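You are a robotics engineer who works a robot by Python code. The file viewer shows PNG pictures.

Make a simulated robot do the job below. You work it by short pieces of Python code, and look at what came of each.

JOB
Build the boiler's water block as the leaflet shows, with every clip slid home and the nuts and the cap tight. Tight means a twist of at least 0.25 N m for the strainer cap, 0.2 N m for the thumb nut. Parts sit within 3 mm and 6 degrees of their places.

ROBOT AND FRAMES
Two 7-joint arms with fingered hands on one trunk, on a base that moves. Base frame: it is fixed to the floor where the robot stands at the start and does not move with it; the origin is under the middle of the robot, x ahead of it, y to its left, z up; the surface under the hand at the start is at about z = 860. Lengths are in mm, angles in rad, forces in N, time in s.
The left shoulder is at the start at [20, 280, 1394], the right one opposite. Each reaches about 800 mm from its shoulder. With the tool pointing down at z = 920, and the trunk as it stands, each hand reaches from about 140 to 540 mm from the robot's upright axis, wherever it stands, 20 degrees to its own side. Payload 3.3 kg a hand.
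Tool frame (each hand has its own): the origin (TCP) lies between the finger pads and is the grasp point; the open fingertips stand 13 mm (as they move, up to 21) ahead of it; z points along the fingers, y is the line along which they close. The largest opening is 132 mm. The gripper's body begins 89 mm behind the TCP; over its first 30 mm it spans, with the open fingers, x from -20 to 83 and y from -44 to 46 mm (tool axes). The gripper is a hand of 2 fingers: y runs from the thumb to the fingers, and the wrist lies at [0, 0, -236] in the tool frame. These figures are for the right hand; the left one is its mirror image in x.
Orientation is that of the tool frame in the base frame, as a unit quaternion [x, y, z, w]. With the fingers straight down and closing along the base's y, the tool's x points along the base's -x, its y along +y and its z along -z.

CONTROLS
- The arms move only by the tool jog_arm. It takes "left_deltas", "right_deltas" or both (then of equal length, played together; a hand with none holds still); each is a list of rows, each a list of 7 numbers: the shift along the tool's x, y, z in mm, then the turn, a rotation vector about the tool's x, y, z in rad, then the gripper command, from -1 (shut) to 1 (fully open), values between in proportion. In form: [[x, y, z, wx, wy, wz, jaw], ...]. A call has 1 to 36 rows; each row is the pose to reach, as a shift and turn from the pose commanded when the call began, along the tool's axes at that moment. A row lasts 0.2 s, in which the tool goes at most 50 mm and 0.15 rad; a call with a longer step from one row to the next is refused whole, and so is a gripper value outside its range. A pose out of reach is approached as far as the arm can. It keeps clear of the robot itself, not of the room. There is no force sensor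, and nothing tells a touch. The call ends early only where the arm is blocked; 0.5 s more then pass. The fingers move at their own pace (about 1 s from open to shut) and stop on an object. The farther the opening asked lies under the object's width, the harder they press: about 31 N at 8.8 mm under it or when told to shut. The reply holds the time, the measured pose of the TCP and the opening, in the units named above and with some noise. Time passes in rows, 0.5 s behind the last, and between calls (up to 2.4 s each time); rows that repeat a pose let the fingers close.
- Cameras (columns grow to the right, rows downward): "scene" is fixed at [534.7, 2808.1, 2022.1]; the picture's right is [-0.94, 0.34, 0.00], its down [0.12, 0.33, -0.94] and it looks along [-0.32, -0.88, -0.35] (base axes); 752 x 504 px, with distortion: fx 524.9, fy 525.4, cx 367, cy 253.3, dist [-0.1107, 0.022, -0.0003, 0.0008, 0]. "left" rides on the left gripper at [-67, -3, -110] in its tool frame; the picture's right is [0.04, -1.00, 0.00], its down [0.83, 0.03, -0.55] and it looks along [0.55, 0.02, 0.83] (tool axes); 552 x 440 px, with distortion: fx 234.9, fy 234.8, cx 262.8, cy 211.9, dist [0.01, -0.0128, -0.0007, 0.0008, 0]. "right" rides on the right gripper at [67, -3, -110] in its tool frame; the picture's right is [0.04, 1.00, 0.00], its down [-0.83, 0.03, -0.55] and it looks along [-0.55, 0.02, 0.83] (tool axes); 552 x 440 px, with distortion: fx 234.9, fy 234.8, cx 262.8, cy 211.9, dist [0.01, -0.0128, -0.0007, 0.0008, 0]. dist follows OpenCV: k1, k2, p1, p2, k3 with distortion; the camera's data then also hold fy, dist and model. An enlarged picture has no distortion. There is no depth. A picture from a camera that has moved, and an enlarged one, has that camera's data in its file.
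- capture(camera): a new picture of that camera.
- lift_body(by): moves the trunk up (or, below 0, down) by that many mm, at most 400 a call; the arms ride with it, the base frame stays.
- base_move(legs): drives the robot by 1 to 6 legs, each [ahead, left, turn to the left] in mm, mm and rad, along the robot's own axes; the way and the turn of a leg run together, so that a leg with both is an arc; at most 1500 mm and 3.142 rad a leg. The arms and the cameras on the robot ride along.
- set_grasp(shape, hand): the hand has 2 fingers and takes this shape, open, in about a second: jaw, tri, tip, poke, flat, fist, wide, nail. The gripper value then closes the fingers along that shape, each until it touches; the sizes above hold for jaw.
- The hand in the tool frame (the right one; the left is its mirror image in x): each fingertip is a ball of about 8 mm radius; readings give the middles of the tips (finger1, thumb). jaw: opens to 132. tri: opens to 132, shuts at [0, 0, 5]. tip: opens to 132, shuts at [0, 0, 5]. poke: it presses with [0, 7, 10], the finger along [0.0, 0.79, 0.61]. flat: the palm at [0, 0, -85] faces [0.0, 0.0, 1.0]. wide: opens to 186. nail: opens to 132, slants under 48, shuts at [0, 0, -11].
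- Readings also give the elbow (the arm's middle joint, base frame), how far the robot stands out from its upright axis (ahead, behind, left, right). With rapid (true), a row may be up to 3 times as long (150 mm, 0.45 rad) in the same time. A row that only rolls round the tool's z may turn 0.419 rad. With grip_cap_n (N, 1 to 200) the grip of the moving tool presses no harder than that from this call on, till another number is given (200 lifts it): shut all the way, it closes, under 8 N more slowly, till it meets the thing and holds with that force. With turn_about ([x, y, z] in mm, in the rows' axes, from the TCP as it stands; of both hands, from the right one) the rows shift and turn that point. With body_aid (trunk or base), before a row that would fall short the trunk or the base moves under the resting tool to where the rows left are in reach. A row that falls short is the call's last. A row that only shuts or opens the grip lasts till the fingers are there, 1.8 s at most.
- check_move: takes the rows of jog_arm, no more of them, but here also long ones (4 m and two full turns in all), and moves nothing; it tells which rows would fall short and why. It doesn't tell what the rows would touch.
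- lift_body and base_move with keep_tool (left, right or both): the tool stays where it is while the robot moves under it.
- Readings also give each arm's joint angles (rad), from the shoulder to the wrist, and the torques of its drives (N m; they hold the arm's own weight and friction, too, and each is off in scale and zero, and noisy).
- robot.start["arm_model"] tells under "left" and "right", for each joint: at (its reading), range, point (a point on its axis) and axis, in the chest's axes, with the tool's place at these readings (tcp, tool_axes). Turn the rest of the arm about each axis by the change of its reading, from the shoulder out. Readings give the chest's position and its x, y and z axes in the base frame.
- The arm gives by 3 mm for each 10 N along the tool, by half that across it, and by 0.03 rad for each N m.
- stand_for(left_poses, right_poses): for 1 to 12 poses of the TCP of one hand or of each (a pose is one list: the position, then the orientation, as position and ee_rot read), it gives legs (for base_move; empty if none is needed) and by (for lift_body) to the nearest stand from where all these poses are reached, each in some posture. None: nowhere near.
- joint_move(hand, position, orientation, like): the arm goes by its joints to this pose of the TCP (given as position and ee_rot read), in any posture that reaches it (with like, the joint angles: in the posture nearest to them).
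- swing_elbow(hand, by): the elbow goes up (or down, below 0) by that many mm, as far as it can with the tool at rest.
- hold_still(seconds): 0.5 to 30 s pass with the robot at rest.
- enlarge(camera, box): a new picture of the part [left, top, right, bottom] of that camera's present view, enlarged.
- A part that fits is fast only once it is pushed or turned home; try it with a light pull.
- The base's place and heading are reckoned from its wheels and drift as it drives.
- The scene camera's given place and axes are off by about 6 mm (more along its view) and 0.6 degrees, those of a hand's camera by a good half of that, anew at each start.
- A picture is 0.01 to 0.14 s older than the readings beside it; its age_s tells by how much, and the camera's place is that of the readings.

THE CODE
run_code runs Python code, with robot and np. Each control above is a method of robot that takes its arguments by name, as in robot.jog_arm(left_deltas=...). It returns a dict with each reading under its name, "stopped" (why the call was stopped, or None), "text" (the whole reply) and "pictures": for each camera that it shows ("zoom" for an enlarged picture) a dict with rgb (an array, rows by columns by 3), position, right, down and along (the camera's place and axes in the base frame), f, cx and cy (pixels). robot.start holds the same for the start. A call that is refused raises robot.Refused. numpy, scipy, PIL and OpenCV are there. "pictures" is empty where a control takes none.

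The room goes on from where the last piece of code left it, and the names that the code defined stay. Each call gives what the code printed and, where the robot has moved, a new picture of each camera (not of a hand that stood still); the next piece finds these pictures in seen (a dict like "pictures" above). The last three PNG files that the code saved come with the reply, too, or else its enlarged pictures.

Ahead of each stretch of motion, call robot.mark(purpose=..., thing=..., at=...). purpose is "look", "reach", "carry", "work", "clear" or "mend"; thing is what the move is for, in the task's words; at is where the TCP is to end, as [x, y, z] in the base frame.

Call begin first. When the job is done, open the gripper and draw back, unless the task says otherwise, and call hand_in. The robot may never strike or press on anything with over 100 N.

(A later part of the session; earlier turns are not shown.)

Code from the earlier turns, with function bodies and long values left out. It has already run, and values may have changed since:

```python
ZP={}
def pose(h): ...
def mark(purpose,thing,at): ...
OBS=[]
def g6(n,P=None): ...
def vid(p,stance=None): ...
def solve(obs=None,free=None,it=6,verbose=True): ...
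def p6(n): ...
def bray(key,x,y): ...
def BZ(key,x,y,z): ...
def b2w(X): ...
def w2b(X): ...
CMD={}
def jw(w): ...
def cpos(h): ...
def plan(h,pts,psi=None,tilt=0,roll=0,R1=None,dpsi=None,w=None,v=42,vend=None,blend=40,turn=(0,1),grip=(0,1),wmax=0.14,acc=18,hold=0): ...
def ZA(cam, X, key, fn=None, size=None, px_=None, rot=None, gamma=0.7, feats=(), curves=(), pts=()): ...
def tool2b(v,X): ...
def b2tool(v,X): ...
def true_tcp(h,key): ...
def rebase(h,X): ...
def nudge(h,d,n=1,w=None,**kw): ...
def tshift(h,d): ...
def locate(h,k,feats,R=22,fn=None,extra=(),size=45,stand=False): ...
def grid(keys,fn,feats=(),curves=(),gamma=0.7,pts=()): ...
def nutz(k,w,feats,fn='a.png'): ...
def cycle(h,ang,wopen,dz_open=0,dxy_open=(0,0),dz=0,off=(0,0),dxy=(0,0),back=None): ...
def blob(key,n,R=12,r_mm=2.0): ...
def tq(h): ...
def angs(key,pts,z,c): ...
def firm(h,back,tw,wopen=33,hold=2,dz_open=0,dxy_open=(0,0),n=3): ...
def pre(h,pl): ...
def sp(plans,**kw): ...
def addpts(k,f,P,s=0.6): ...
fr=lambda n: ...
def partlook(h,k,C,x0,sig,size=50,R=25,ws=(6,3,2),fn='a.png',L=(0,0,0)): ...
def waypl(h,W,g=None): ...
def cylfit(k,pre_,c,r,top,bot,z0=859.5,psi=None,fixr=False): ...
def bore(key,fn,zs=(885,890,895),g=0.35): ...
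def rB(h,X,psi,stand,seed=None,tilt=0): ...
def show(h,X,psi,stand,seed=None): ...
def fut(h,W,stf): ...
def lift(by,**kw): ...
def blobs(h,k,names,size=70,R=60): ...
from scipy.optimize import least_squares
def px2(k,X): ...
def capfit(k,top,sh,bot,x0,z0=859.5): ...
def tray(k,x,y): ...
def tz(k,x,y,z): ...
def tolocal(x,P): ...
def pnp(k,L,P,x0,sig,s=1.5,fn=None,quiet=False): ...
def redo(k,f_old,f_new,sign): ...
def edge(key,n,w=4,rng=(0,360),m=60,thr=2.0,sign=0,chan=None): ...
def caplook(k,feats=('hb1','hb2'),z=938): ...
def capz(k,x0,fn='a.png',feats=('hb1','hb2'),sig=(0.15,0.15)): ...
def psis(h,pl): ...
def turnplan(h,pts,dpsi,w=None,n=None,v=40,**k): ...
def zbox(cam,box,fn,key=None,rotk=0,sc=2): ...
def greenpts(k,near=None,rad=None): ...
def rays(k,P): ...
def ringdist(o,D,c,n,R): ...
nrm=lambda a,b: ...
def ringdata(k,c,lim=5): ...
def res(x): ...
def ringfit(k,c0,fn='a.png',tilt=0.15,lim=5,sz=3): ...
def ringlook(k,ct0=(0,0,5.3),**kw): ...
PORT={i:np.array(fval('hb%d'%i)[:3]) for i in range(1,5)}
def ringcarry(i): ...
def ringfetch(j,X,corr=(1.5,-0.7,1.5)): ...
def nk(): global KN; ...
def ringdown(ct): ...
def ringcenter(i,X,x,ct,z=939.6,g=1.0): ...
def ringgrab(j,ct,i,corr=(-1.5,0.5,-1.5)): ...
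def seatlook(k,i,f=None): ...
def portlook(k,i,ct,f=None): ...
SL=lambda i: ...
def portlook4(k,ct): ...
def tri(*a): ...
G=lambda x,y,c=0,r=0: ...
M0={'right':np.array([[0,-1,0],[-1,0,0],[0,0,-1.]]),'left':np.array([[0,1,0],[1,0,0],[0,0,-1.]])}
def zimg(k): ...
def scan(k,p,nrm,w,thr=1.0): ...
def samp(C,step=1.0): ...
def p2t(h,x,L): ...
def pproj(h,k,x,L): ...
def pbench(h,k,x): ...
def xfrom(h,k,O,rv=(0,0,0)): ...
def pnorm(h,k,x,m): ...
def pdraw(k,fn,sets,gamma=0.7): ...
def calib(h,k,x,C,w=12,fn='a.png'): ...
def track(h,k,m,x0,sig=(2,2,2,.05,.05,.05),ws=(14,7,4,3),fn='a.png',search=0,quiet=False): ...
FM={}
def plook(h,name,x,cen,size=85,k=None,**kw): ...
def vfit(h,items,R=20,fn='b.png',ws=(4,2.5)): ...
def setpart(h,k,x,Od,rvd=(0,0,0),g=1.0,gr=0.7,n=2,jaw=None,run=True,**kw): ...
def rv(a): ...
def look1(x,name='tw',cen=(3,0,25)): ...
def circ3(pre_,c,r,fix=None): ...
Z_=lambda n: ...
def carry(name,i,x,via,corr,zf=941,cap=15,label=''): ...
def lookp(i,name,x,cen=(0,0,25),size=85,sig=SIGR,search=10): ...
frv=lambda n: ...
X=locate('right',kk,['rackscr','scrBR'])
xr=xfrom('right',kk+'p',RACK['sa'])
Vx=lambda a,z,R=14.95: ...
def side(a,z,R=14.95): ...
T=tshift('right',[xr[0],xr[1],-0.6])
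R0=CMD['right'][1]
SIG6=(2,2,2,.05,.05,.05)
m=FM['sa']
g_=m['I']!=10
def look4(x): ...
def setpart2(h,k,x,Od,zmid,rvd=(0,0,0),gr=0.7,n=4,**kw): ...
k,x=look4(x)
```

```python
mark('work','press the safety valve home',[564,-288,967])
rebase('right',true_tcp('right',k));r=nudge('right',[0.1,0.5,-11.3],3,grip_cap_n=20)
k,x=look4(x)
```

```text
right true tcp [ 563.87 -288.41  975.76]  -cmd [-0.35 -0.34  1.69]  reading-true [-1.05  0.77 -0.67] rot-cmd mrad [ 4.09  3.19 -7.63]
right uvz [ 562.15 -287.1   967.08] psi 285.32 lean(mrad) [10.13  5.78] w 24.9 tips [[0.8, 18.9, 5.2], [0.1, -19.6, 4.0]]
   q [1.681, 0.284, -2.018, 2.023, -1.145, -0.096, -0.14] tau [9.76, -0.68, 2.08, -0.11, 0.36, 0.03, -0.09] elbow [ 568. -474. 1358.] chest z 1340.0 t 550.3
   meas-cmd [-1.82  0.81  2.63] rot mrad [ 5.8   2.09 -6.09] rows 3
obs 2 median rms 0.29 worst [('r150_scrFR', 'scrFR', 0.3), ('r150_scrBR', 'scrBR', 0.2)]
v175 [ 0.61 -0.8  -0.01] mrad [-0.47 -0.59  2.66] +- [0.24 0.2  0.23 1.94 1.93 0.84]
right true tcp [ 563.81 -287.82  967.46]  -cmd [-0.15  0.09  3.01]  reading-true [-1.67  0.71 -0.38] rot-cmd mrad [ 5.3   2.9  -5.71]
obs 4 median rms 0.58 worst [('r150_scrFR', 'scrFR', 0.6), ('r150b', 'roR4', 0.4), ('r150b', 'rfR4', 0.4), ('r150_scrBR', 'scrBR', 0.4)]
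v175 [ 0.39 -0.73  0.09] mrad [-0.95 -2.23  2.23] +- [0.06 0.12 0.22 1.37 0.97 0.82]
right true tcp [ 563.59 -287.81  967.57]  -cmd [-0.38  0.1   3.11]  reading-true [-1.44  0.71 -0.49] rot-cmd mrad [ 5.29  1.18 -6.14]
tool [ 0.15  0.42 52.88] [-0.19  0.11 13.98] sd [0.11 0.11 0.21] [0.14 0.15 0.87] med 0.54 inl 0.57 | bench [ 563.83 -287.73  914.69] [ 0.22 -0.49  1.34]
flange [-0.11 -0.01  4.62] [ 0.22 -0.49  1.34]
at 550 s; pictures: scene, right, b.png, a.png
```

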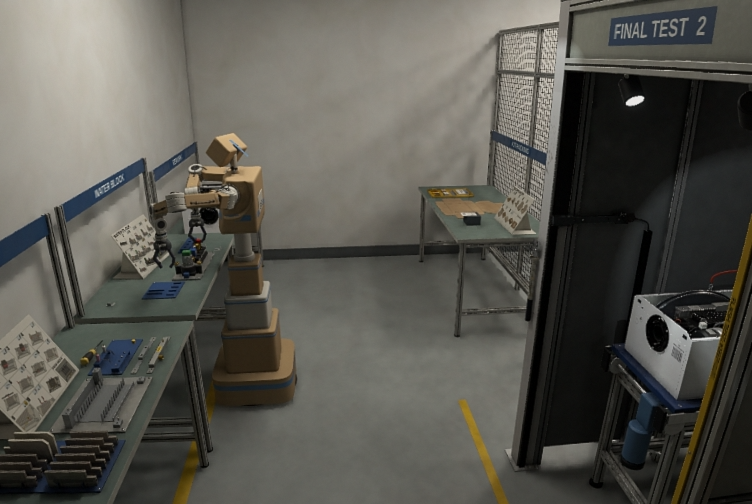

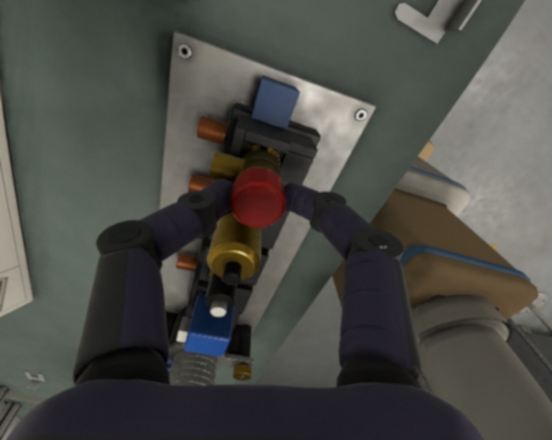

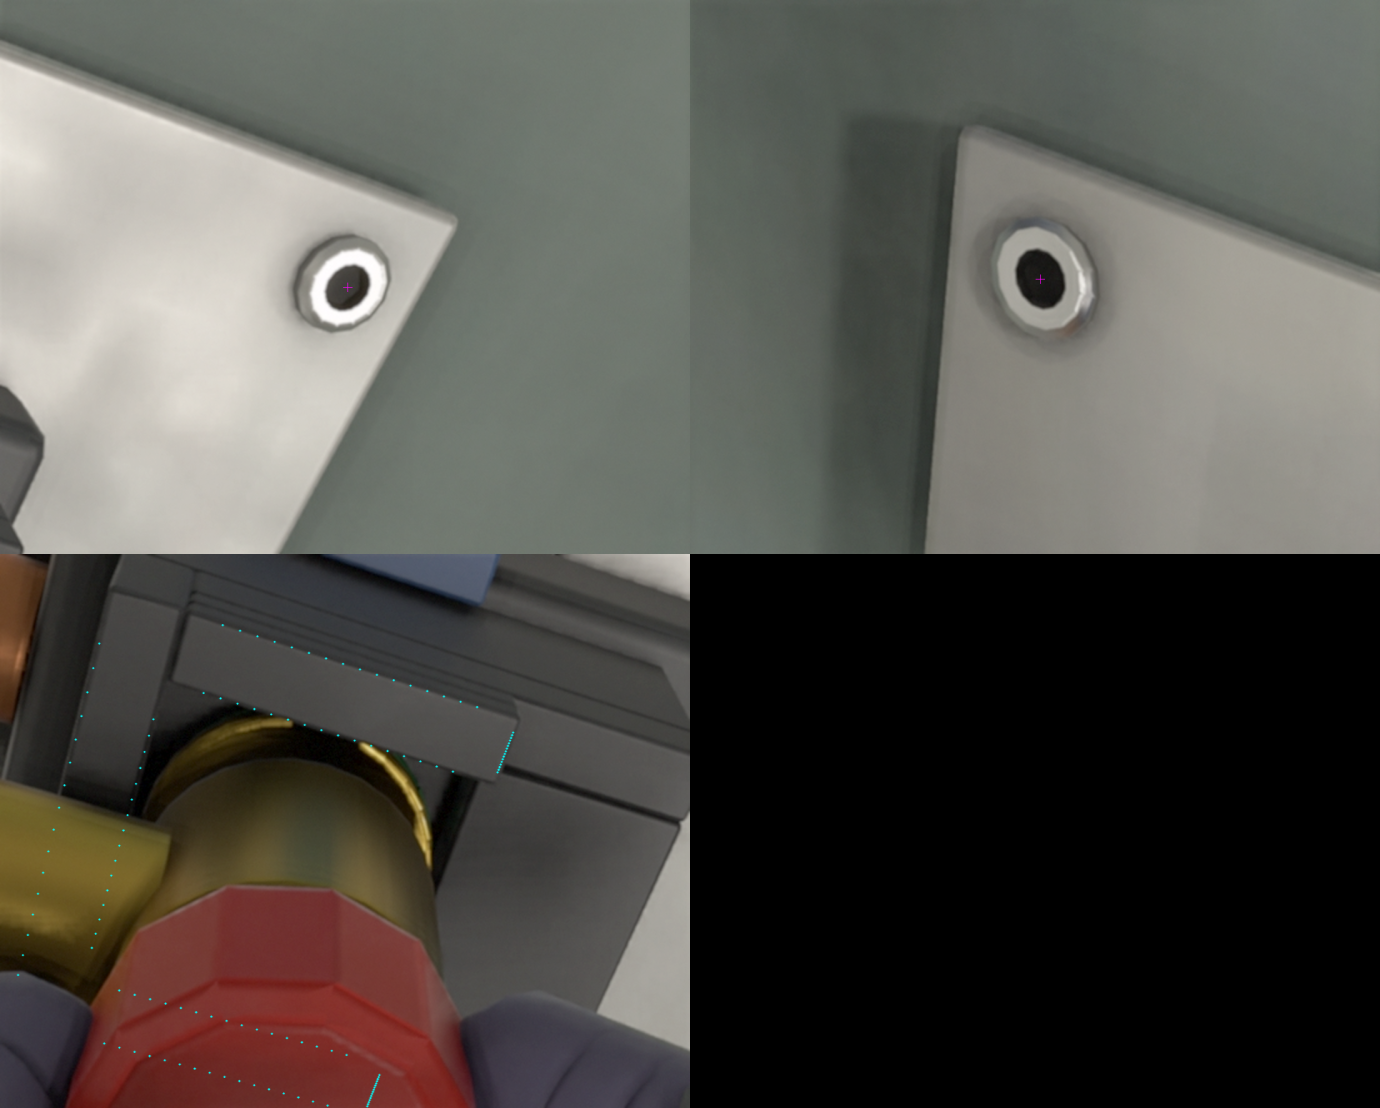

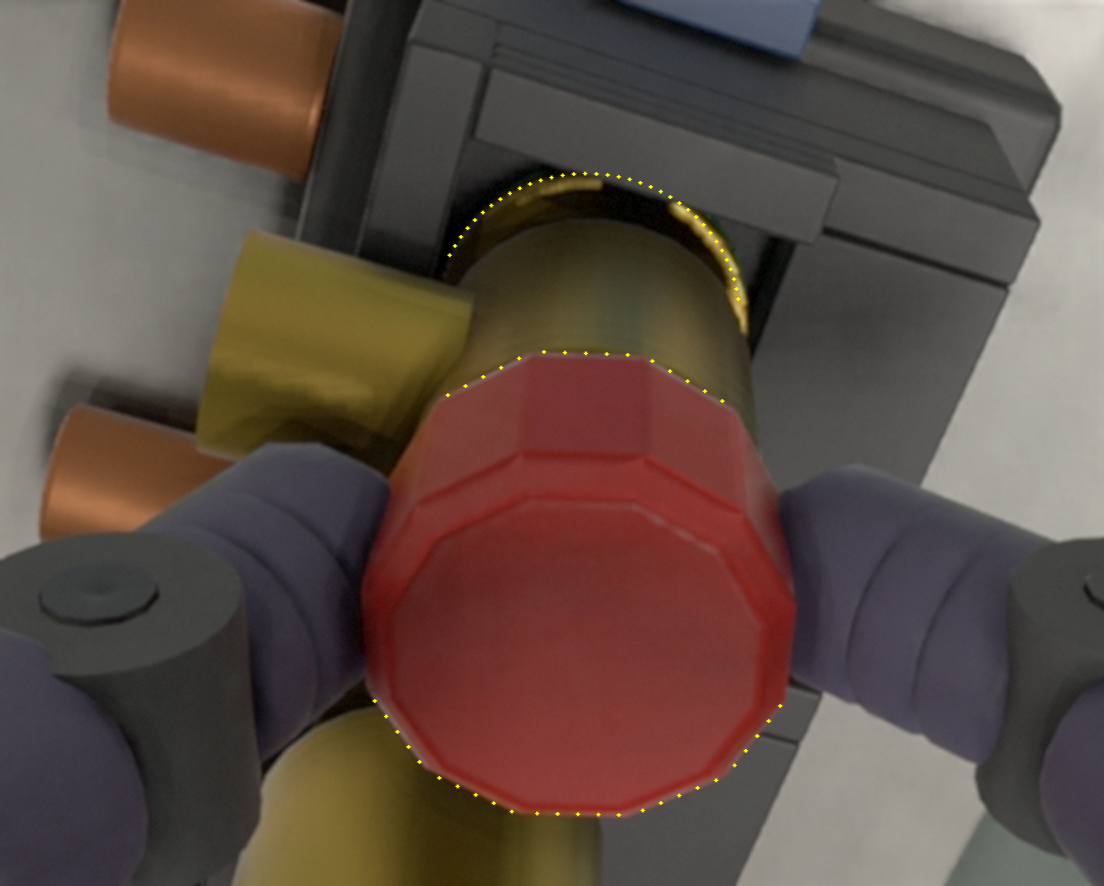

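```python
mark('clear','safety valve',[564,-288,967])
R0=CMD['right'][1];c0=cpos('right')+[0,0,2.5]
r=sp({'right':[(b2w(c0),R0,jw(42)),(b2w(c0),R0,jw(42))]},grip_cap_n=20)
k,x=look4(x);X=true_tcp('right',k)
pts=dict(rA=(255,457),rB=(530,278),sA=(250,316),sB=(387,221),oA=(96,255),toA=(95,212),tiA=(132,186),iA=(162,198),iB=(303,95),tiB=(302,61),toB=(345,30),oB=(385,47),fA=(308,410),fB=(458,312))
Q={a:BZ('r146k2',*G(*p),861.6) for a,p in pts.items()}
O=(Q['rA']+Q['rB'])/2;ey=Q['rA']-Q['rB'];ey/=np.linalg.norm(ey);ex=np.array([ey[1],-ey[0],0]);print(O,np.degrees(np.arctan2(ex[1],ex[0])))
for a,q in Q.items(): print(a,round((q-O)@ex,2),round((q-O)@ey,2))
for p,p2 in (((371,492),(1098,993)),((536,388),(1198,890)),((364,481),(1090,987)),((527,378),(1190,883))):
    q,e=tri(('r146k2',*G(*p)),('r126k2',*G(*p2,1,1)));print('tab',round((q-O)@ex,2),round((q-O)@ey,2),q[2],e)
for a,p2 in (('rA',(1027,984)),('rB',(1196,804)),('sA',(986,882)),('sB',(1068,791))): print(a,tri(('r146k2',*G(*pts[a])),('r126k2',*G(*p2,1,1))))
```

```text
right uvz [ 563.04 -287.68  966.58] psi 285.32 lean(mrad) [5.67 5.99] w 41.6 tips [[0.2, 28.3, 5.0], [0.5, -28.9, 4.6]]
   q [1.679, 0.284, -2.019, 2.019, -1.145, -0.096, -0.14] tau [12.48, 0.18, 3.83, 0.38, -0.2, 0.07, -0.01] elbow [ 566. -470. 1359.] chest z 1340.1 t 551.2
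   meas-cmd [-0.93  0.23 -0.37] rot mrad [ 6.01  6.56 -6.09] rows 2
obs 2 median rms 0.29 worst [('r151_scrFR', 'scrFR', 0.4), ('r151_scrBR', 'scrBR', 0.1)]
v176 [ 1.99 -1.5  -1.62] mrad [-0.47 -1.58  2.24] +- [0.24 0.2  0.23 1.94 1.93 0.84]
right true tcp [ 564.23 -287.47  965.9 ]  -cmd [ 0.27  0.43 -1.06]  reading-true [-1.19 -0.2   0.68] rot-cmd mrad [ 4.47  3.   -5.54]
obs 4 median rms 0.56 worst [('r151b', 'roR4', 0.6), ('r151_scrFR', 'scrFR', 0.4), ('r151_scrBR', 'scrBR', 0.4), ('r151b', 'rfR4', 0.3)]
v176 [ 2.01 -1.57 -1.63] mrad [ 0.11 -1.46  1.85] +- [0.06 0.11 0.21 1.36 0.96 0.81]
right true tcp [ 564.28 -287.53  965.89]  -cmd [ 0.31  0.38 -1.07]  reading-true [-1.23 -0.14  0.69] rot-cmd mrad [ 5.    3.28 -5.92]
tool [-0.18  0.5  51.22] [ 0.44 -0.6  14.13] sd [0.1  0.08 0.21] [0.12 0.14 0.89] med 0.82 inl 0.62 | bench [ 564.22 -287.19  914.67] [ 1.   -0.9   1.21]
flange [0.28 0.54 4.59] [ 1.   -0.9   1.21]
right true tcp [ 564.28 -287.53  965.89]  -cmd [ 0.31  0.38 -1.07]  reading-true [-1.23 -0.14  0.69] rot-cmd mrad [ 5.    3.28 -5.92]
[ 570.76 -461.47  861.6 ] -30.37478266104458
rA 0.0 17.59
rB 0.0 -17.59
sA 17.53 8.51
sB 17.65 -8.77
oA 36.33 17.59
toA 40.92 14.87
tiA 40.79 10.19
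iA 37.28 8.47
iB 37.3 -8.9
tiB 40.76 -10.64
toB 40.69 -15.61
oB 36.14 -17.88
fA 1.57 9.62
fB 1.56 -9.55
tab -1.9 9.73 876.23 [0.07, 0.07]
tab -2.02 -10.0 876.05 [0.13, 0.13]
tab -0.22 9.67 876.04 [0.14, 0.14]
tab -0.95 -9.98 875.02 [0.05, 0.05]
rA (array([ 577.55, -444.85,  858.45]), [0.11, 0.11])
rB (array([ 559.56, -475.77,  858.61]), [0.11, 0.11])
sA (array([ 588.54, -462.  ,  858.94]), [0.11, 0.11])
sB (array([ 579.74, -477.1 ,  858.98]), [0.22, 0.22])
at 551 s; pictures: scene, right, b.png, a.png
```

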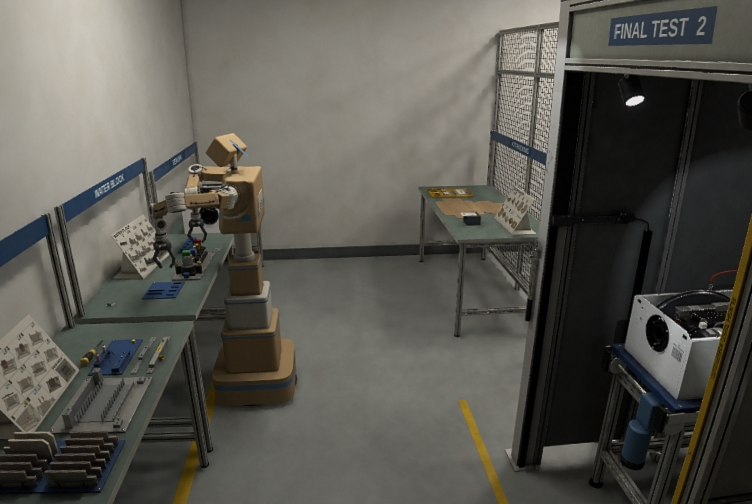

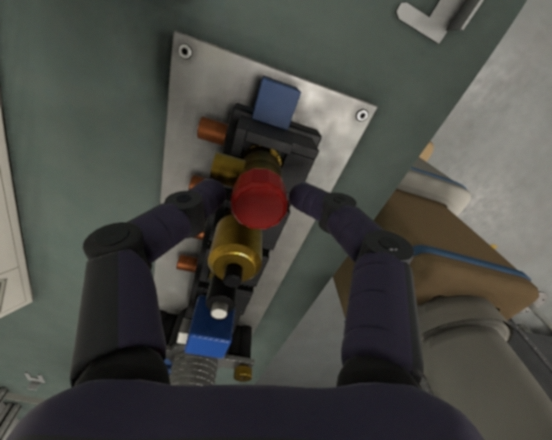

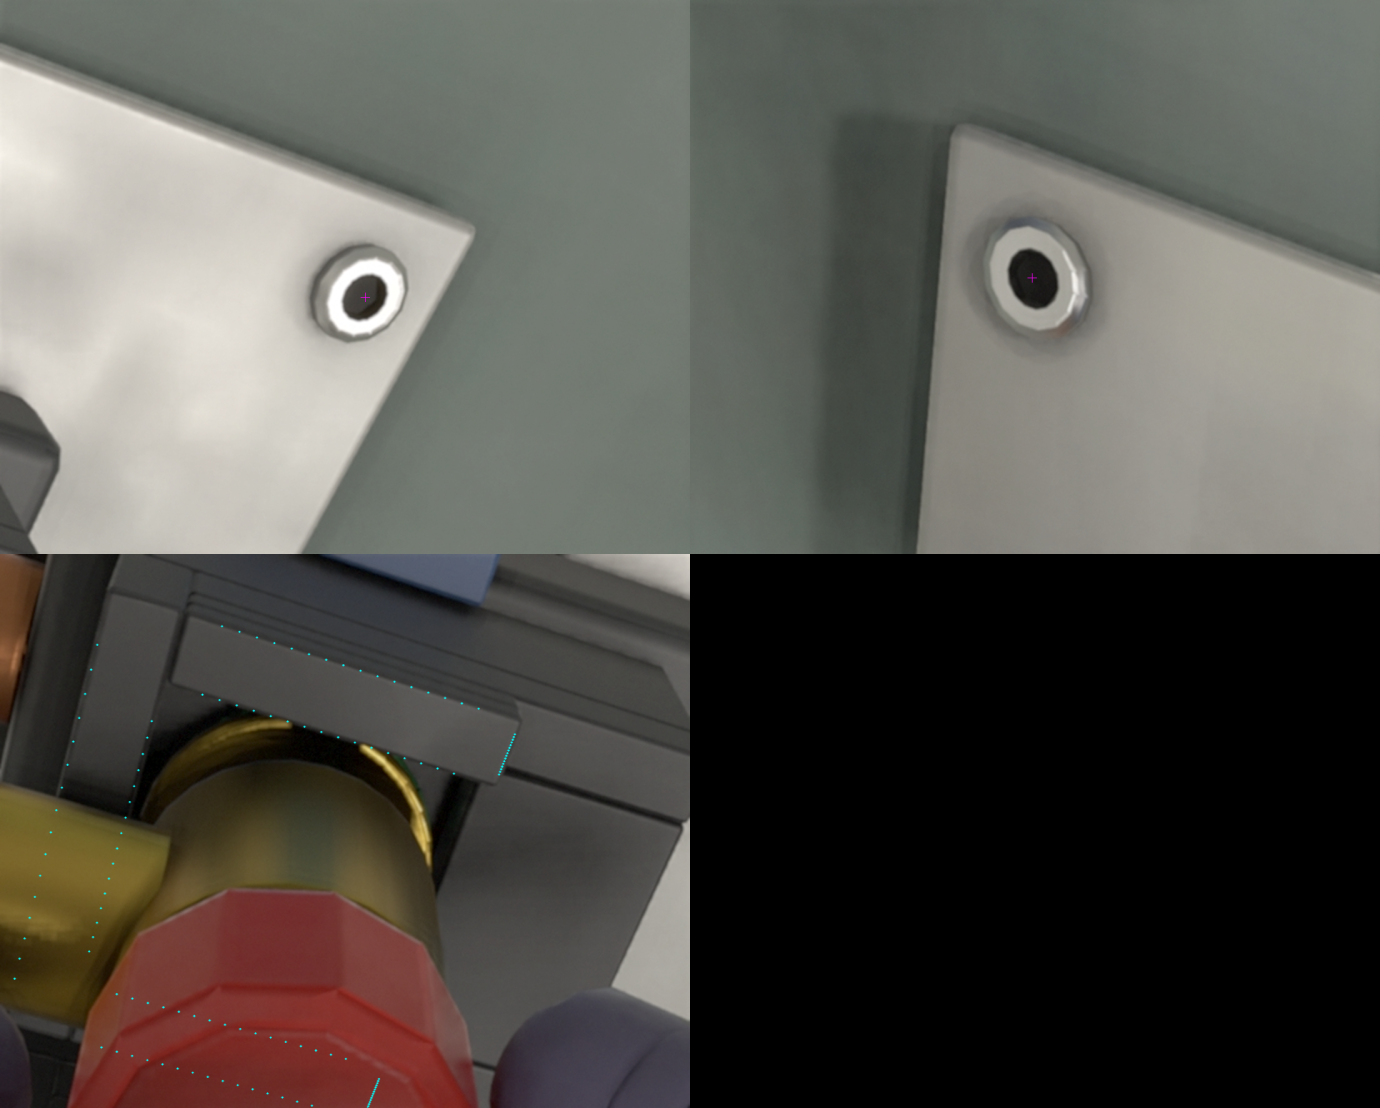

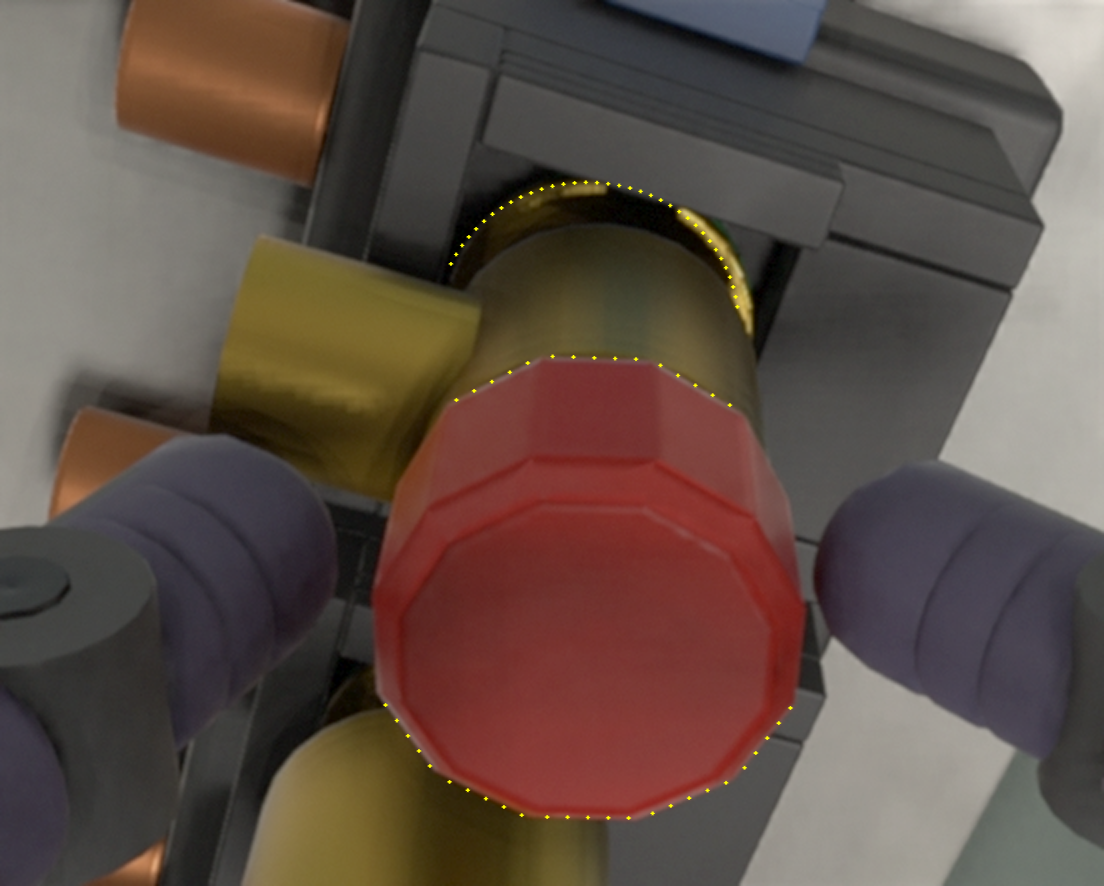

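```python
def kpts(s):
    L,W,sl,d,lo,to,ti,li,tw,tt,th,t=s
    P={}
    for n_,g in (('A',1),('B',-1)):
        P.update({'r'+n_:(0,g*W,t),'s'+n_:(d,g*sl,t),'o'+n_:(lo,g*W,t),'to'+n_:(L,g*to,t),'ti'+n_:(L,g*ti,t),'i'+n_:(li,g*sl,t),'f'+n_:(tt,g*tw,t),'T'+n_:(0,g*tw,th),'F'+n_:(tt,g*tw,th)})
    return {a:np.array(p,float) for a,p in P.items()}
KO=[('r146k2',2,{a:G(*p) for a,p in dict(pts,TA=(371,492),TB=(536,388),FA=(364,481),FB=(527,378)).items()}),
('r126k2',2,{a:G(*p,1,1) for a,p in dict(rA=(1027,984),rB=(1196,804),sA=(986,882),sB=(1068,791),TA=(1098,993),TB=(1198,890),FA=(1090,987),oA=(854,866),toA=(842,838),tiA=(863,813),iA=(888,814),iB=(971,718),tiB=(962,694),toB=(987,667),oB=(1020,669)).items()}),
('l117k1',1,{a:G(*p) for a,p in dict(rA=(240,176),rB=(266,309),sA=(353,218),sB=(362,281),oA=(463,186),toA=(490,197),tiA=(491,217),iA=(472,224),iB=(476,287),tiB=(498,294),toB=(499,314),oB=(473,320),TA=(216,295),FA=(226,294),FB=(242,368),TB=(230,368)).items()}),
('l117k2',2,{a:G(*p,1,0) for a,p in dict(rA=(997,177),rB=(901,276),sA=(1056,234),sB=(1009,281),toA=(1180,249),tiA=(1166,264),tiB=(1105,318),toB=(1090,332),TA=(979,289),FA=(986,292),FB=(930,347),TB=(922,344)).items()}),
('r146k1',1,{a:G(*p,1,0) for a,p in dict(rA=(1012,372),rB=(1202,205),sA=(966,297),sB=(1056,214),toB=(966,129),tiB=(936,155),iB=(949,174),oB=(1000,126),TA=(1126,421),TB=(1241,327),FA=(1118,417),FB=(1232,323)).items()})]
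s0=np.array([41,17.6,8.6,17.6,36.3,15.2,10.4,37.3,9.7,1.7,17.5,1.8]);vs=sorted({vid(ZP[k_]) for k_,_,_ in KO})
def kres(p):
    P=kpts(p[:12]);out=[]
    for k_,j,ob in KO:
        u,v_,a=p[12+3*(j-1):15+3*(j-1)];o=p[19+3*vs.index(vid(ZP[k_])):][:3]
        Xs=np.array([P[n_] for n_ in ob])@rv([0,0,a]).T+[u,v_,p[18]]+o;out.append((px2(k_,Xs)-np.array(list(ob.values()))).ravel()/1.5)
    return np.r_[np.concatenate(out),p[19:]/0.8,(p[18]-859.7)/0.4,(p[11]-1.8)/0.3]
R1=least_squares(kres,np.r_[s0,459,-415,-0.08,570,-461,-0.53,859.7,np.zeros(3*len(vs))],loss='soft_l1');p=R1.x
print(dict(zip('L W sl d lo to ti li tw tt th t'.split(),p[:12].round(2))));print('k1',p[12:14],np.degrees(p[14]),'k2',p[15:17],np.degrees(p[17]),'z',p[18],'offs',p[19:].round(1),'rms',np.sqrt((R1.fun**2).mean()))
KS_=p[:12].copy();CLIP={1:np.r_[p[12:14],p[18],np.degrees(p[14])],2:np.r_[p[15:17],p[18],np.degrees(p[17])]}
rebase('right',X)
for W in ([[560,-330,975,280],[500,-400,940,220],[459,-415,900,175],[459,-415,878,175],[470,-400,940,178],[495,-288,940,180],[530,-288,936,180],[520,-288,936,180]],
 [[560,-330,975,280],[570,-462,900,210],[570,-462,878,150],[520,-400,950,170],[495,-234,940,180],[530,-234,936,180]]):
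    print(pre('right',waypl('right',W)))
```

```text
{'L': np.float64(41.1), 'W': np.float64(17.8), 'sl': np.float64(8.69), 'd': np.float64(17.78), 'lo': np.float64(36.62), 'to': np.float64(15.51), 'ti': np.float64(10.53), 'li': np.float64(37.6), 'tw': np.float64(9.79), 'tt': np.float64(1.7), 'th': np.float64(18.39), 't': np.float64(1.62)}
k1 [ 459.29 -412.96] -5.3261293788096875 k2 [ 569.51 -460.67] -30.594639755712446 z 859.3199837939641 offs [-0.1  0.8 -0.2 -0.  -0.3 -0.4  0.2 -0.3 -0.8] rms 0.8908079379599362
(True, array([ 518.59, -287.47,  932.16]))
(True, array([ 528.18, -233.76,  932.22]))
at 551 s; pictures: scene
```

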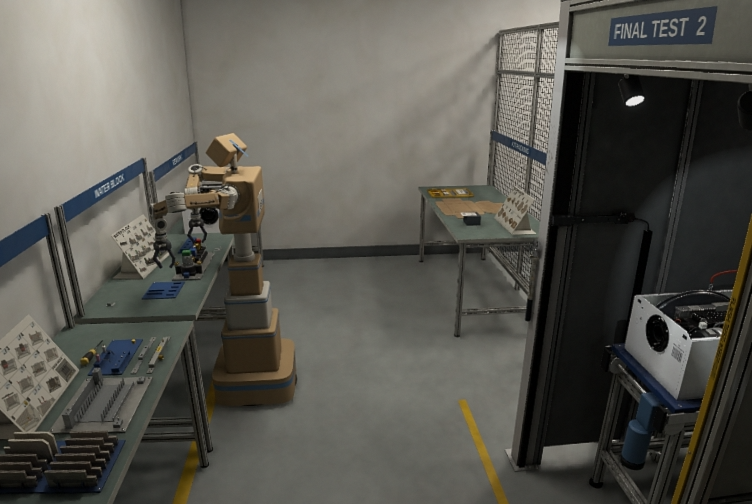

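```python
MF=dict(M0);M0={'right':np.diag([-1.,1,-1]),'left':np.diag([1.,-1,-1])}
def tabat(c,z=19.3):
    a=np.radians(c[3]);return np.array([c[0]+0.85*np.cos(a),c[1]+0.85*np.sin(a),c[2]+z])
T=tabat(CLIP[1]);mark('reach','clip for the safety valve',T);T=T+[0,0,5]
pl=plan('right',[X+[9,-40,6],[510,-385,950],T+[0,0,22],T],psi=180+CLIP[1][3]+0.4,w=32,v=30,blend=22,turn=(0.22,0.85),grip=(0.3,0.7))
print(len(pl))
r=sp({'right':pl},grip_cap_n=15);print(r['stopped'])
def kmodel(s):
    P=kpts(s);t=s[11];C=[]
    def seg(a,b,e=0.6):
        a,b=np.array(a,float),np.array(b,float);d=(b-a)/np.linalg.norm(b-a);return ('l',a+d*e,b-d*e)
    for n_ in 'AB':
        C+=[seg(P['r'+n_],P['o'+n_]),seg(P['o'+n_],P['to'+n_]),seg(P['to'+n_],P['ti'+n_]),seg(P['ti'+n_],P['i'+n_]),seg(P['i'+n_],P['s'+n_])]
        C+=[seg(P['r'+n_]*[1,1,0],P['f'+n_]*[0,1,0]),seg(P['f'+n_]*[0,1,1],P['T'+n_],1.5)]
    C+=[seg(P['sA'],P['sB']),seg(P['FA'],P['FB']),seg(P['fA']*[0,1,0],P['fB']*[0,1,0])]
    return samp(C,0.8)
FM['k']=kmodel(KS_)
n=nk();kk='r%d'%n;ZA('right',CLIP[1][:3]+[14,-1,6],kk+'p',size=75,rot=False)
xr=xfrom('right',kk+'p',CLIP[1][:3],(0,0,np.radians(CLIP[1][3])));print(xr)
x=track('right',kk+'p',FM['k'],xr,sig=(3,3,2,.01,.01,.03),search=50)
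```

```text
19
right uvz [ 457.64 -412.73  884.8 ] psi 174.88 lean(mrad) [-5.78 -2.56] w 30.8 tips [[0.4, 23.5, 5.4], [-0.3, -24.6, 4.8]]
   q [1.395, 0.723, -2.192, 2.3, -1.065, -0.572, 1.566] tau [8.79, 0.59, 2.15, 2.06, 0.03, 0.02, 0.05] elbow [ 506. -592. 1279.] chest z 1336.3 t 556.2
   meas-cmd [-2.5   0.31  1.18] rot mrad [-2.57  5.78 -3.37] rows 19
None
[-3.5  -1.66 25.56 -0.   -0.01  0.  ]
tool [-0.24 -1.9  26.02] [-0.28  0.05  0.  ] sd [0.09 0.03 0.13] [0.15 0.1  0.07] med 0.61 inl 0.63 | bench [ 456.03 -412.9   858.89] [ 0.22  0.53 -5.31]
at 556 s; pictures: scene, right, a.png
```

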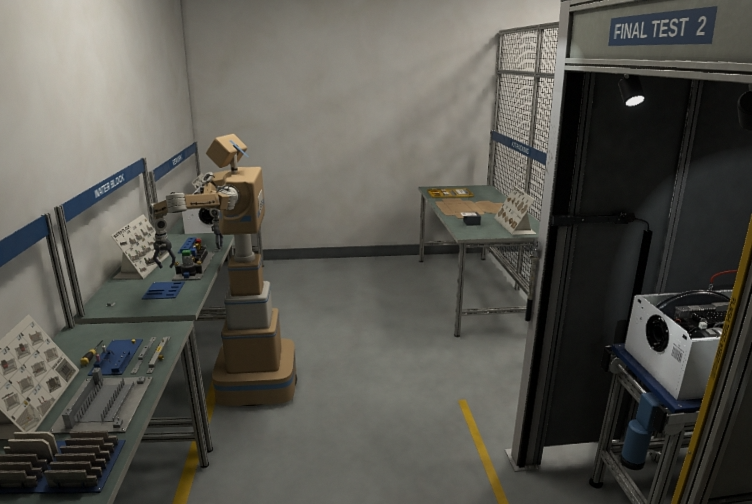

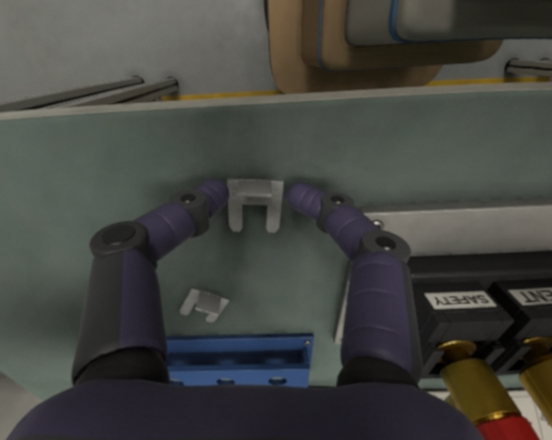

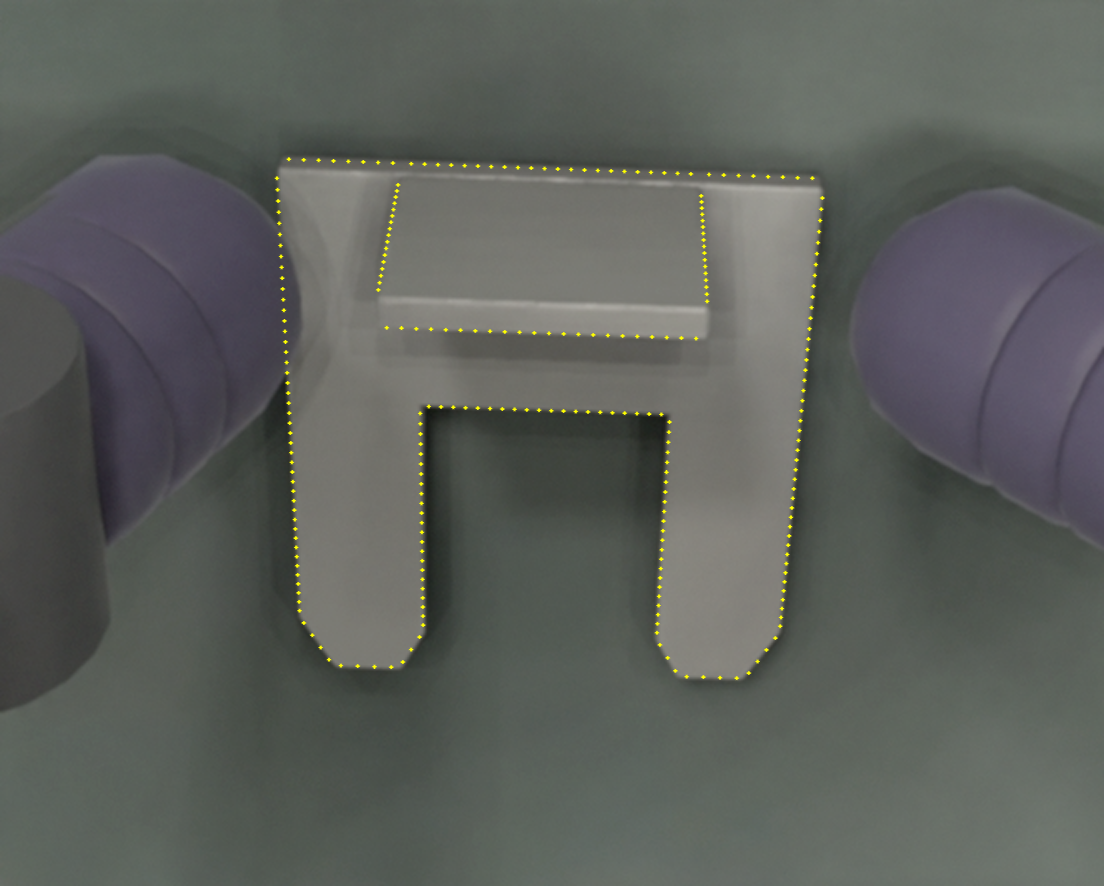

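```python
def ballfit(h,k,y0,z0=5.2,sz=0.3,R=8.47,fn=None,arc=(-70,70)):
    v=vid(ZP[k]);c=np.array([0,y0,z0]);sg=np.sign(y0)
    o=np.ravel(b2tool(v,bray(k,552,440)[0]))
    def sil(c,an):
        d=c-o;D=np.linalg.norm(d);d/=D;e1=np.array([0,-sg,0.]);e1-=d*(e1@d);e1/=np.linalg.norm(e1);e2=np.cross(d,e1)
        return px2(k,tool2b(v,c-d*R*R/D+R*np.sqrt(1-R*R/D/D)*(np.cos(an)[:,None]*e1+np.sin(an)[:,None]*e2)))
    an=np.radians(np.linspace(*arc,50))
    for w in (22,10,5,3):
        p=sil(c,an);t=sil(c,an+0.01)-p;t/=np.linalg.norm(t,axis=1)[:,None];nr=np.c_[-t[:,1],t[:,0]];d,b,ok=scan(k,p,nr,w);q=p+d[:,None]*nr
        c=least_squares(lambda c:np.r_[((sil(c,an)-q)*nr).sum(1)[ok]/1.5,(c[2]-z0)/sz],c,loss='soft_l1').x
    return c,sil(c,an)
ZA('right',w2b(pose('right')[0])+[0,0,-5],kk+'t',size=75,rot=False)
for sz in (0.1,3):
    B=[ballfit('right',kk+'t',y,sz=sz) for y in(24,-24)];print(sz,[b[0].round(2) for b in B])
pdraw(kk+'t','a.png',[(b[1],(255,255,0)) for b in B])
p6('camright');print(g6('camleft'))
X=locate('right',kk,['scrFR','rackscr'],R=45,fn='b.png');print(pbench('right',kk+'p',x))
```

```text
0.1 [array([ 0.47, 24.62,  5.22]), array([  0.25, -24.34,   5.18])]
3 [array([-4.45, 25.72, 13.78]), array([  2.83, -23.75,   0.51])]
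camright [ 2.5  -0.21  1.68] mrad [-8.78 -0.85  4.62] +- [0.36 0.36 0.62 1.08 1.08 1.07]
[ 3.09 -3.17 -4.39  0.    0.   -0.  ]
obs 2 median rms 0.63 worst [('r152_rackscr', 'rackscr', 0.6), ('r152_scrFR', 'scrFR', 0.4)]
v177 [ 2.16 -1.21  0.3 ] mrad [-0.67 -1.65  3.12] +- [0.31 0.2  0.41 1.91 1.57 1.29]
right true tcp [ 458.6  -411.54  885.2 ]  -cmd [-1.54  1.5   1.58]  reading-true [-0.96 -1.19 -0.4 ] rot-cmd mrad [-1.99  7.27 -3.6 ]
(array([ 458.49, -413.48,  859.18]), array([ 0.  ,  0.01, -0.09]))
at 556 s; pictures: a.png, b.png
```

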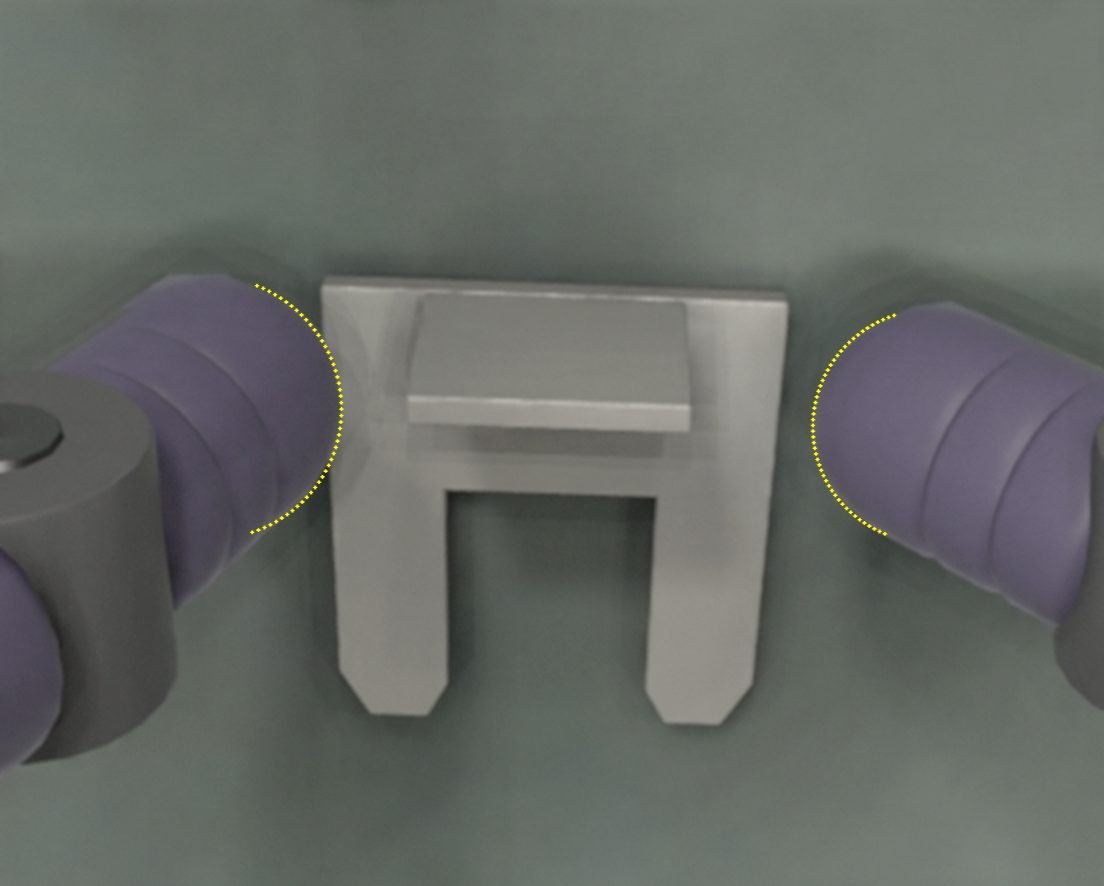

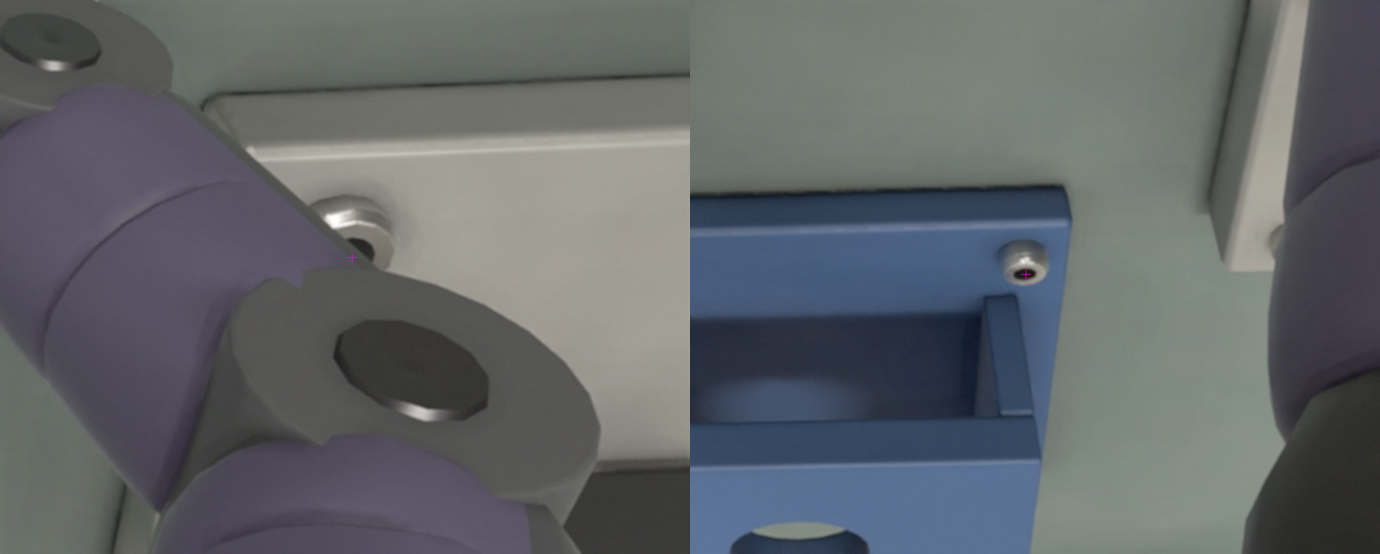

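```python
ZA('right',PORT[4]+[-14,0,9],kk+'s4','a.png',size=62,rot=False,gamma=0.45,feats=SL(4))
ZA('right',PORT[3]+[-14,0,9],kk+'s3','b.png',size=62,rot=False,gamma=0.45)
```

```text
at 556 s; pictures: a.png, b.png
```

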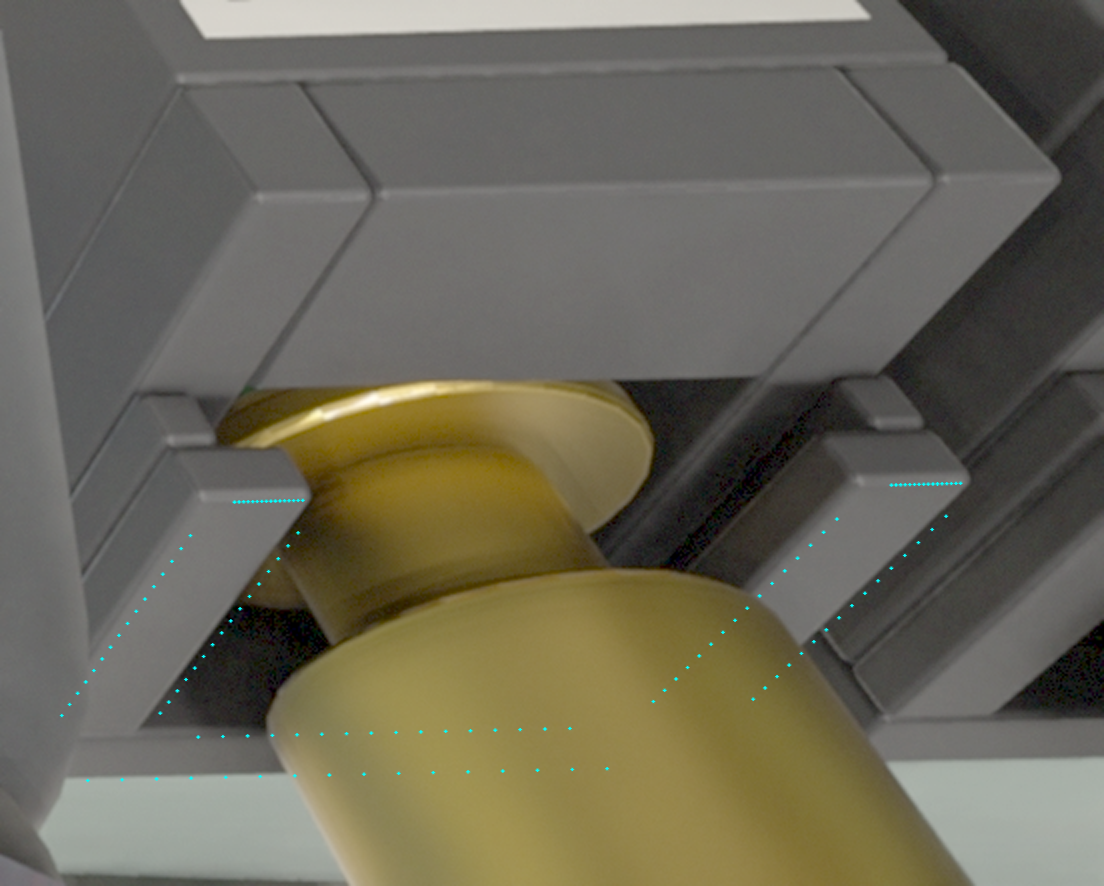

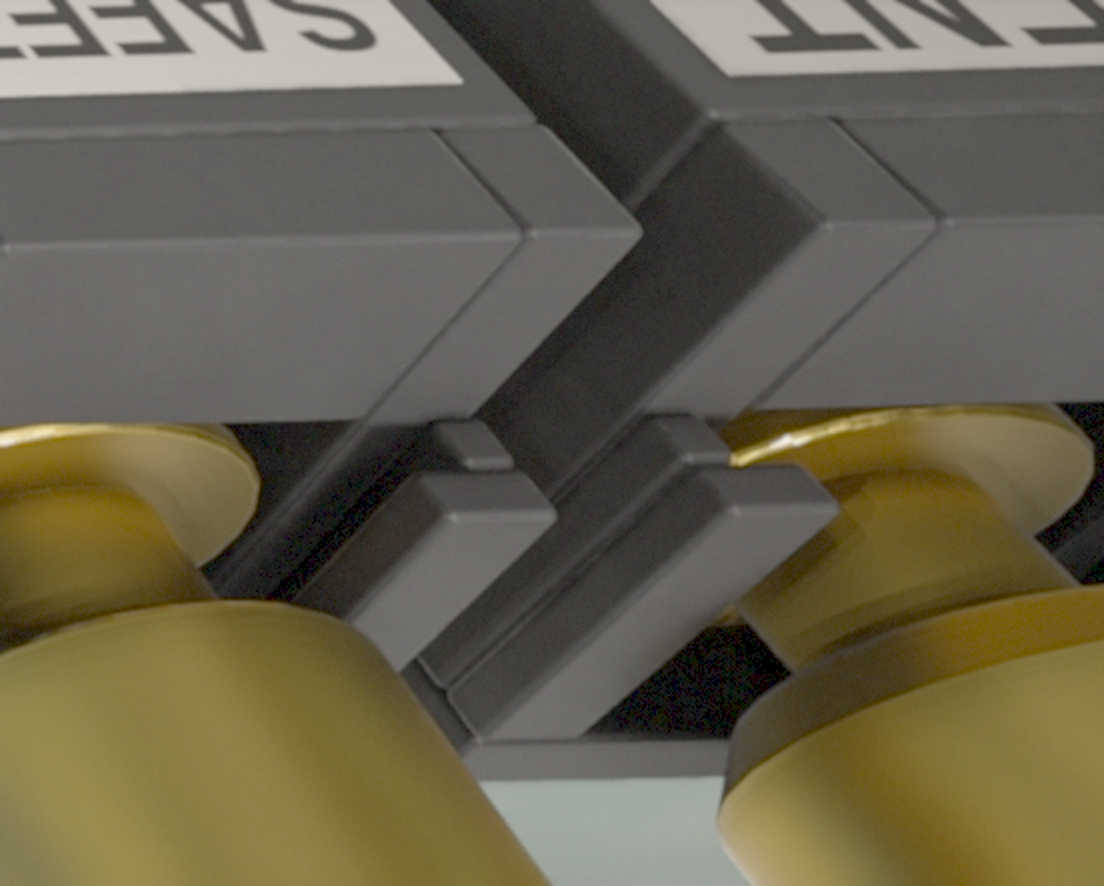

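```python
v=vid(ZP[kk+'s4']);OBS[:]=[o for o in OBS if o['key']!=kk+'_scrFR']
for k_,f,P in ((kk+'s4','sR4',(257,195)),(kk+'s4','sL4',(1060,180)),(kk+'s4','rR4',(200,497)),(kk+'s4','rL4',(969,480)),(kk+'s3','sR3',(825,225)),(kk+'s3','rR3',(732,512))): addpts(k_,f,[P],s=1.5)
solve([o for o in OBS if o['v']==v],lambda n:n.startswith(v+'_'));X=true_tcp('right',kk+'p');print(pbench('right',kk+'p',x))
def onu(k_,x_,y_,u):
    o,d=bray(k_,x_,y_);return o+d*(u-o[0])/d[0]
for nm,P in dict(railRin=(312,497),railLin=(858,482),railLbot=(825,433),railRbot=(280,448),spRbi=(186,395),spRti=(215,443),spRbo=(140,396),spLbi=(838,379),spLti=(873,426),spLbo=(885,376)).items():
    print(nm,(onu(kk+'s4',*P,548.3)-[0,PORT[4][1],0]).round(2))
for i,k_,Ps in ((4,kk+'s4',[(430,392),(330,415),(560,394),(650,455),(590,530)]),(3,kk+'s3',[(900,418),(790,445),(1020,418),(1090,465),(1040,535)])):
    f=lambda p:[np.hypot(*(BZ(k_,*P,p[0])[:2]-PORT[i][:2]-p[1:]))-14.0 for P in Ps]+list(p[1:]/0.4*0.2)
    print(i,least_squares(f,[917,0,0]).x)
```

```text
obs 7 median rms 0.55 worst [('r152s4', 'sL4', 2.0), ('r152s4', 'rR4', 1.0), ('r152s3', 'rR3', 0.8), ('r152s3', 'sR3', 0.5), ('r152s4', 'sR4', 0.4)]
right true tcp [ 457.89 -411.14  885.63]  -cmd [-2.25  1.91  2.01]  reading-true [-0.25 -1.6  -0.83] rot-cmd mrad [-2.97  7.51 -5.58]
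(array([ 457.78, -413.1 ,  859.61]), array([ 0.  ,  0.01, -0.09]))
railRin [548.3  -15.34 923.39]
railLin [548.3   15.51 923.34]
railLbot [548.3   15.83 920.61]
railRbot [548.3  -15.45 920.64]
spRbi [548.3  -19.02 917.48]
spRti [548.3  -18.98 920.27]
spRbo [548.3  -21.73 917.47]
spLbi [548.3   18.99 917.58]
spLti [548.3   18.82 920.29]
spLbo [548.3   21.8  917.48]
4 [916.8   -0.16   0.06]
3 [917.06   0.2   -0.33]
at 556 s; pictures: none, as the robot has not moved
```

```python
rebase('right',X);KX=np.array([1.15,0,19.4])
d=x[:3]-KX;T=tshift('right',d);R0=CMD['right'][1];Tm=tshift('right',d*[1,1,0.5])
r=sp({'right':[(b2w(Tm),R0,jw(30)),(b2w(T),R0,jw(28))]},grip_cap_n=15)
SIGK=(2,2,2,.01,.01,.03)
k,x=plook('right','k',np.r_[KX,x[3:]],(14,0,6),size=75,search=20,sig=SIGK)
```

```text
right uvz [ 458.84 -414.36  879.5 ] psi 174.88 lean(mrad) [-7.78 -2.75] w 27.7 tips [[-0.6, 21.1, 5.5], [0.0, -23.0, 4.8]]
   q [1.377, 0.733, -2.192, 2.276, -1.045, -0.578, 1.527] tau [9.57, 1.57, 2.11, 2.28, -0.04, 0.1, -0.07] elbow [ 502. -593. 1275.] chest z 1336.3 t 556.9
   meas-cmd [-0.28 -1.22  0.49] rot mrad [-2.76  7.77 -3.37] rows 2
tool [ 0.85 -0.26 19.37] [-0.54  0.15  0.25] sd [0.09 0.04 0.14] [0.16 0.1  0.08] med 0.77 inl 0.58 | bench [ 455.94 -413.72  860.36] [ 0.37  0.61 -5.5 ]
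at 557 s; pictures: scene, right, a.png
```

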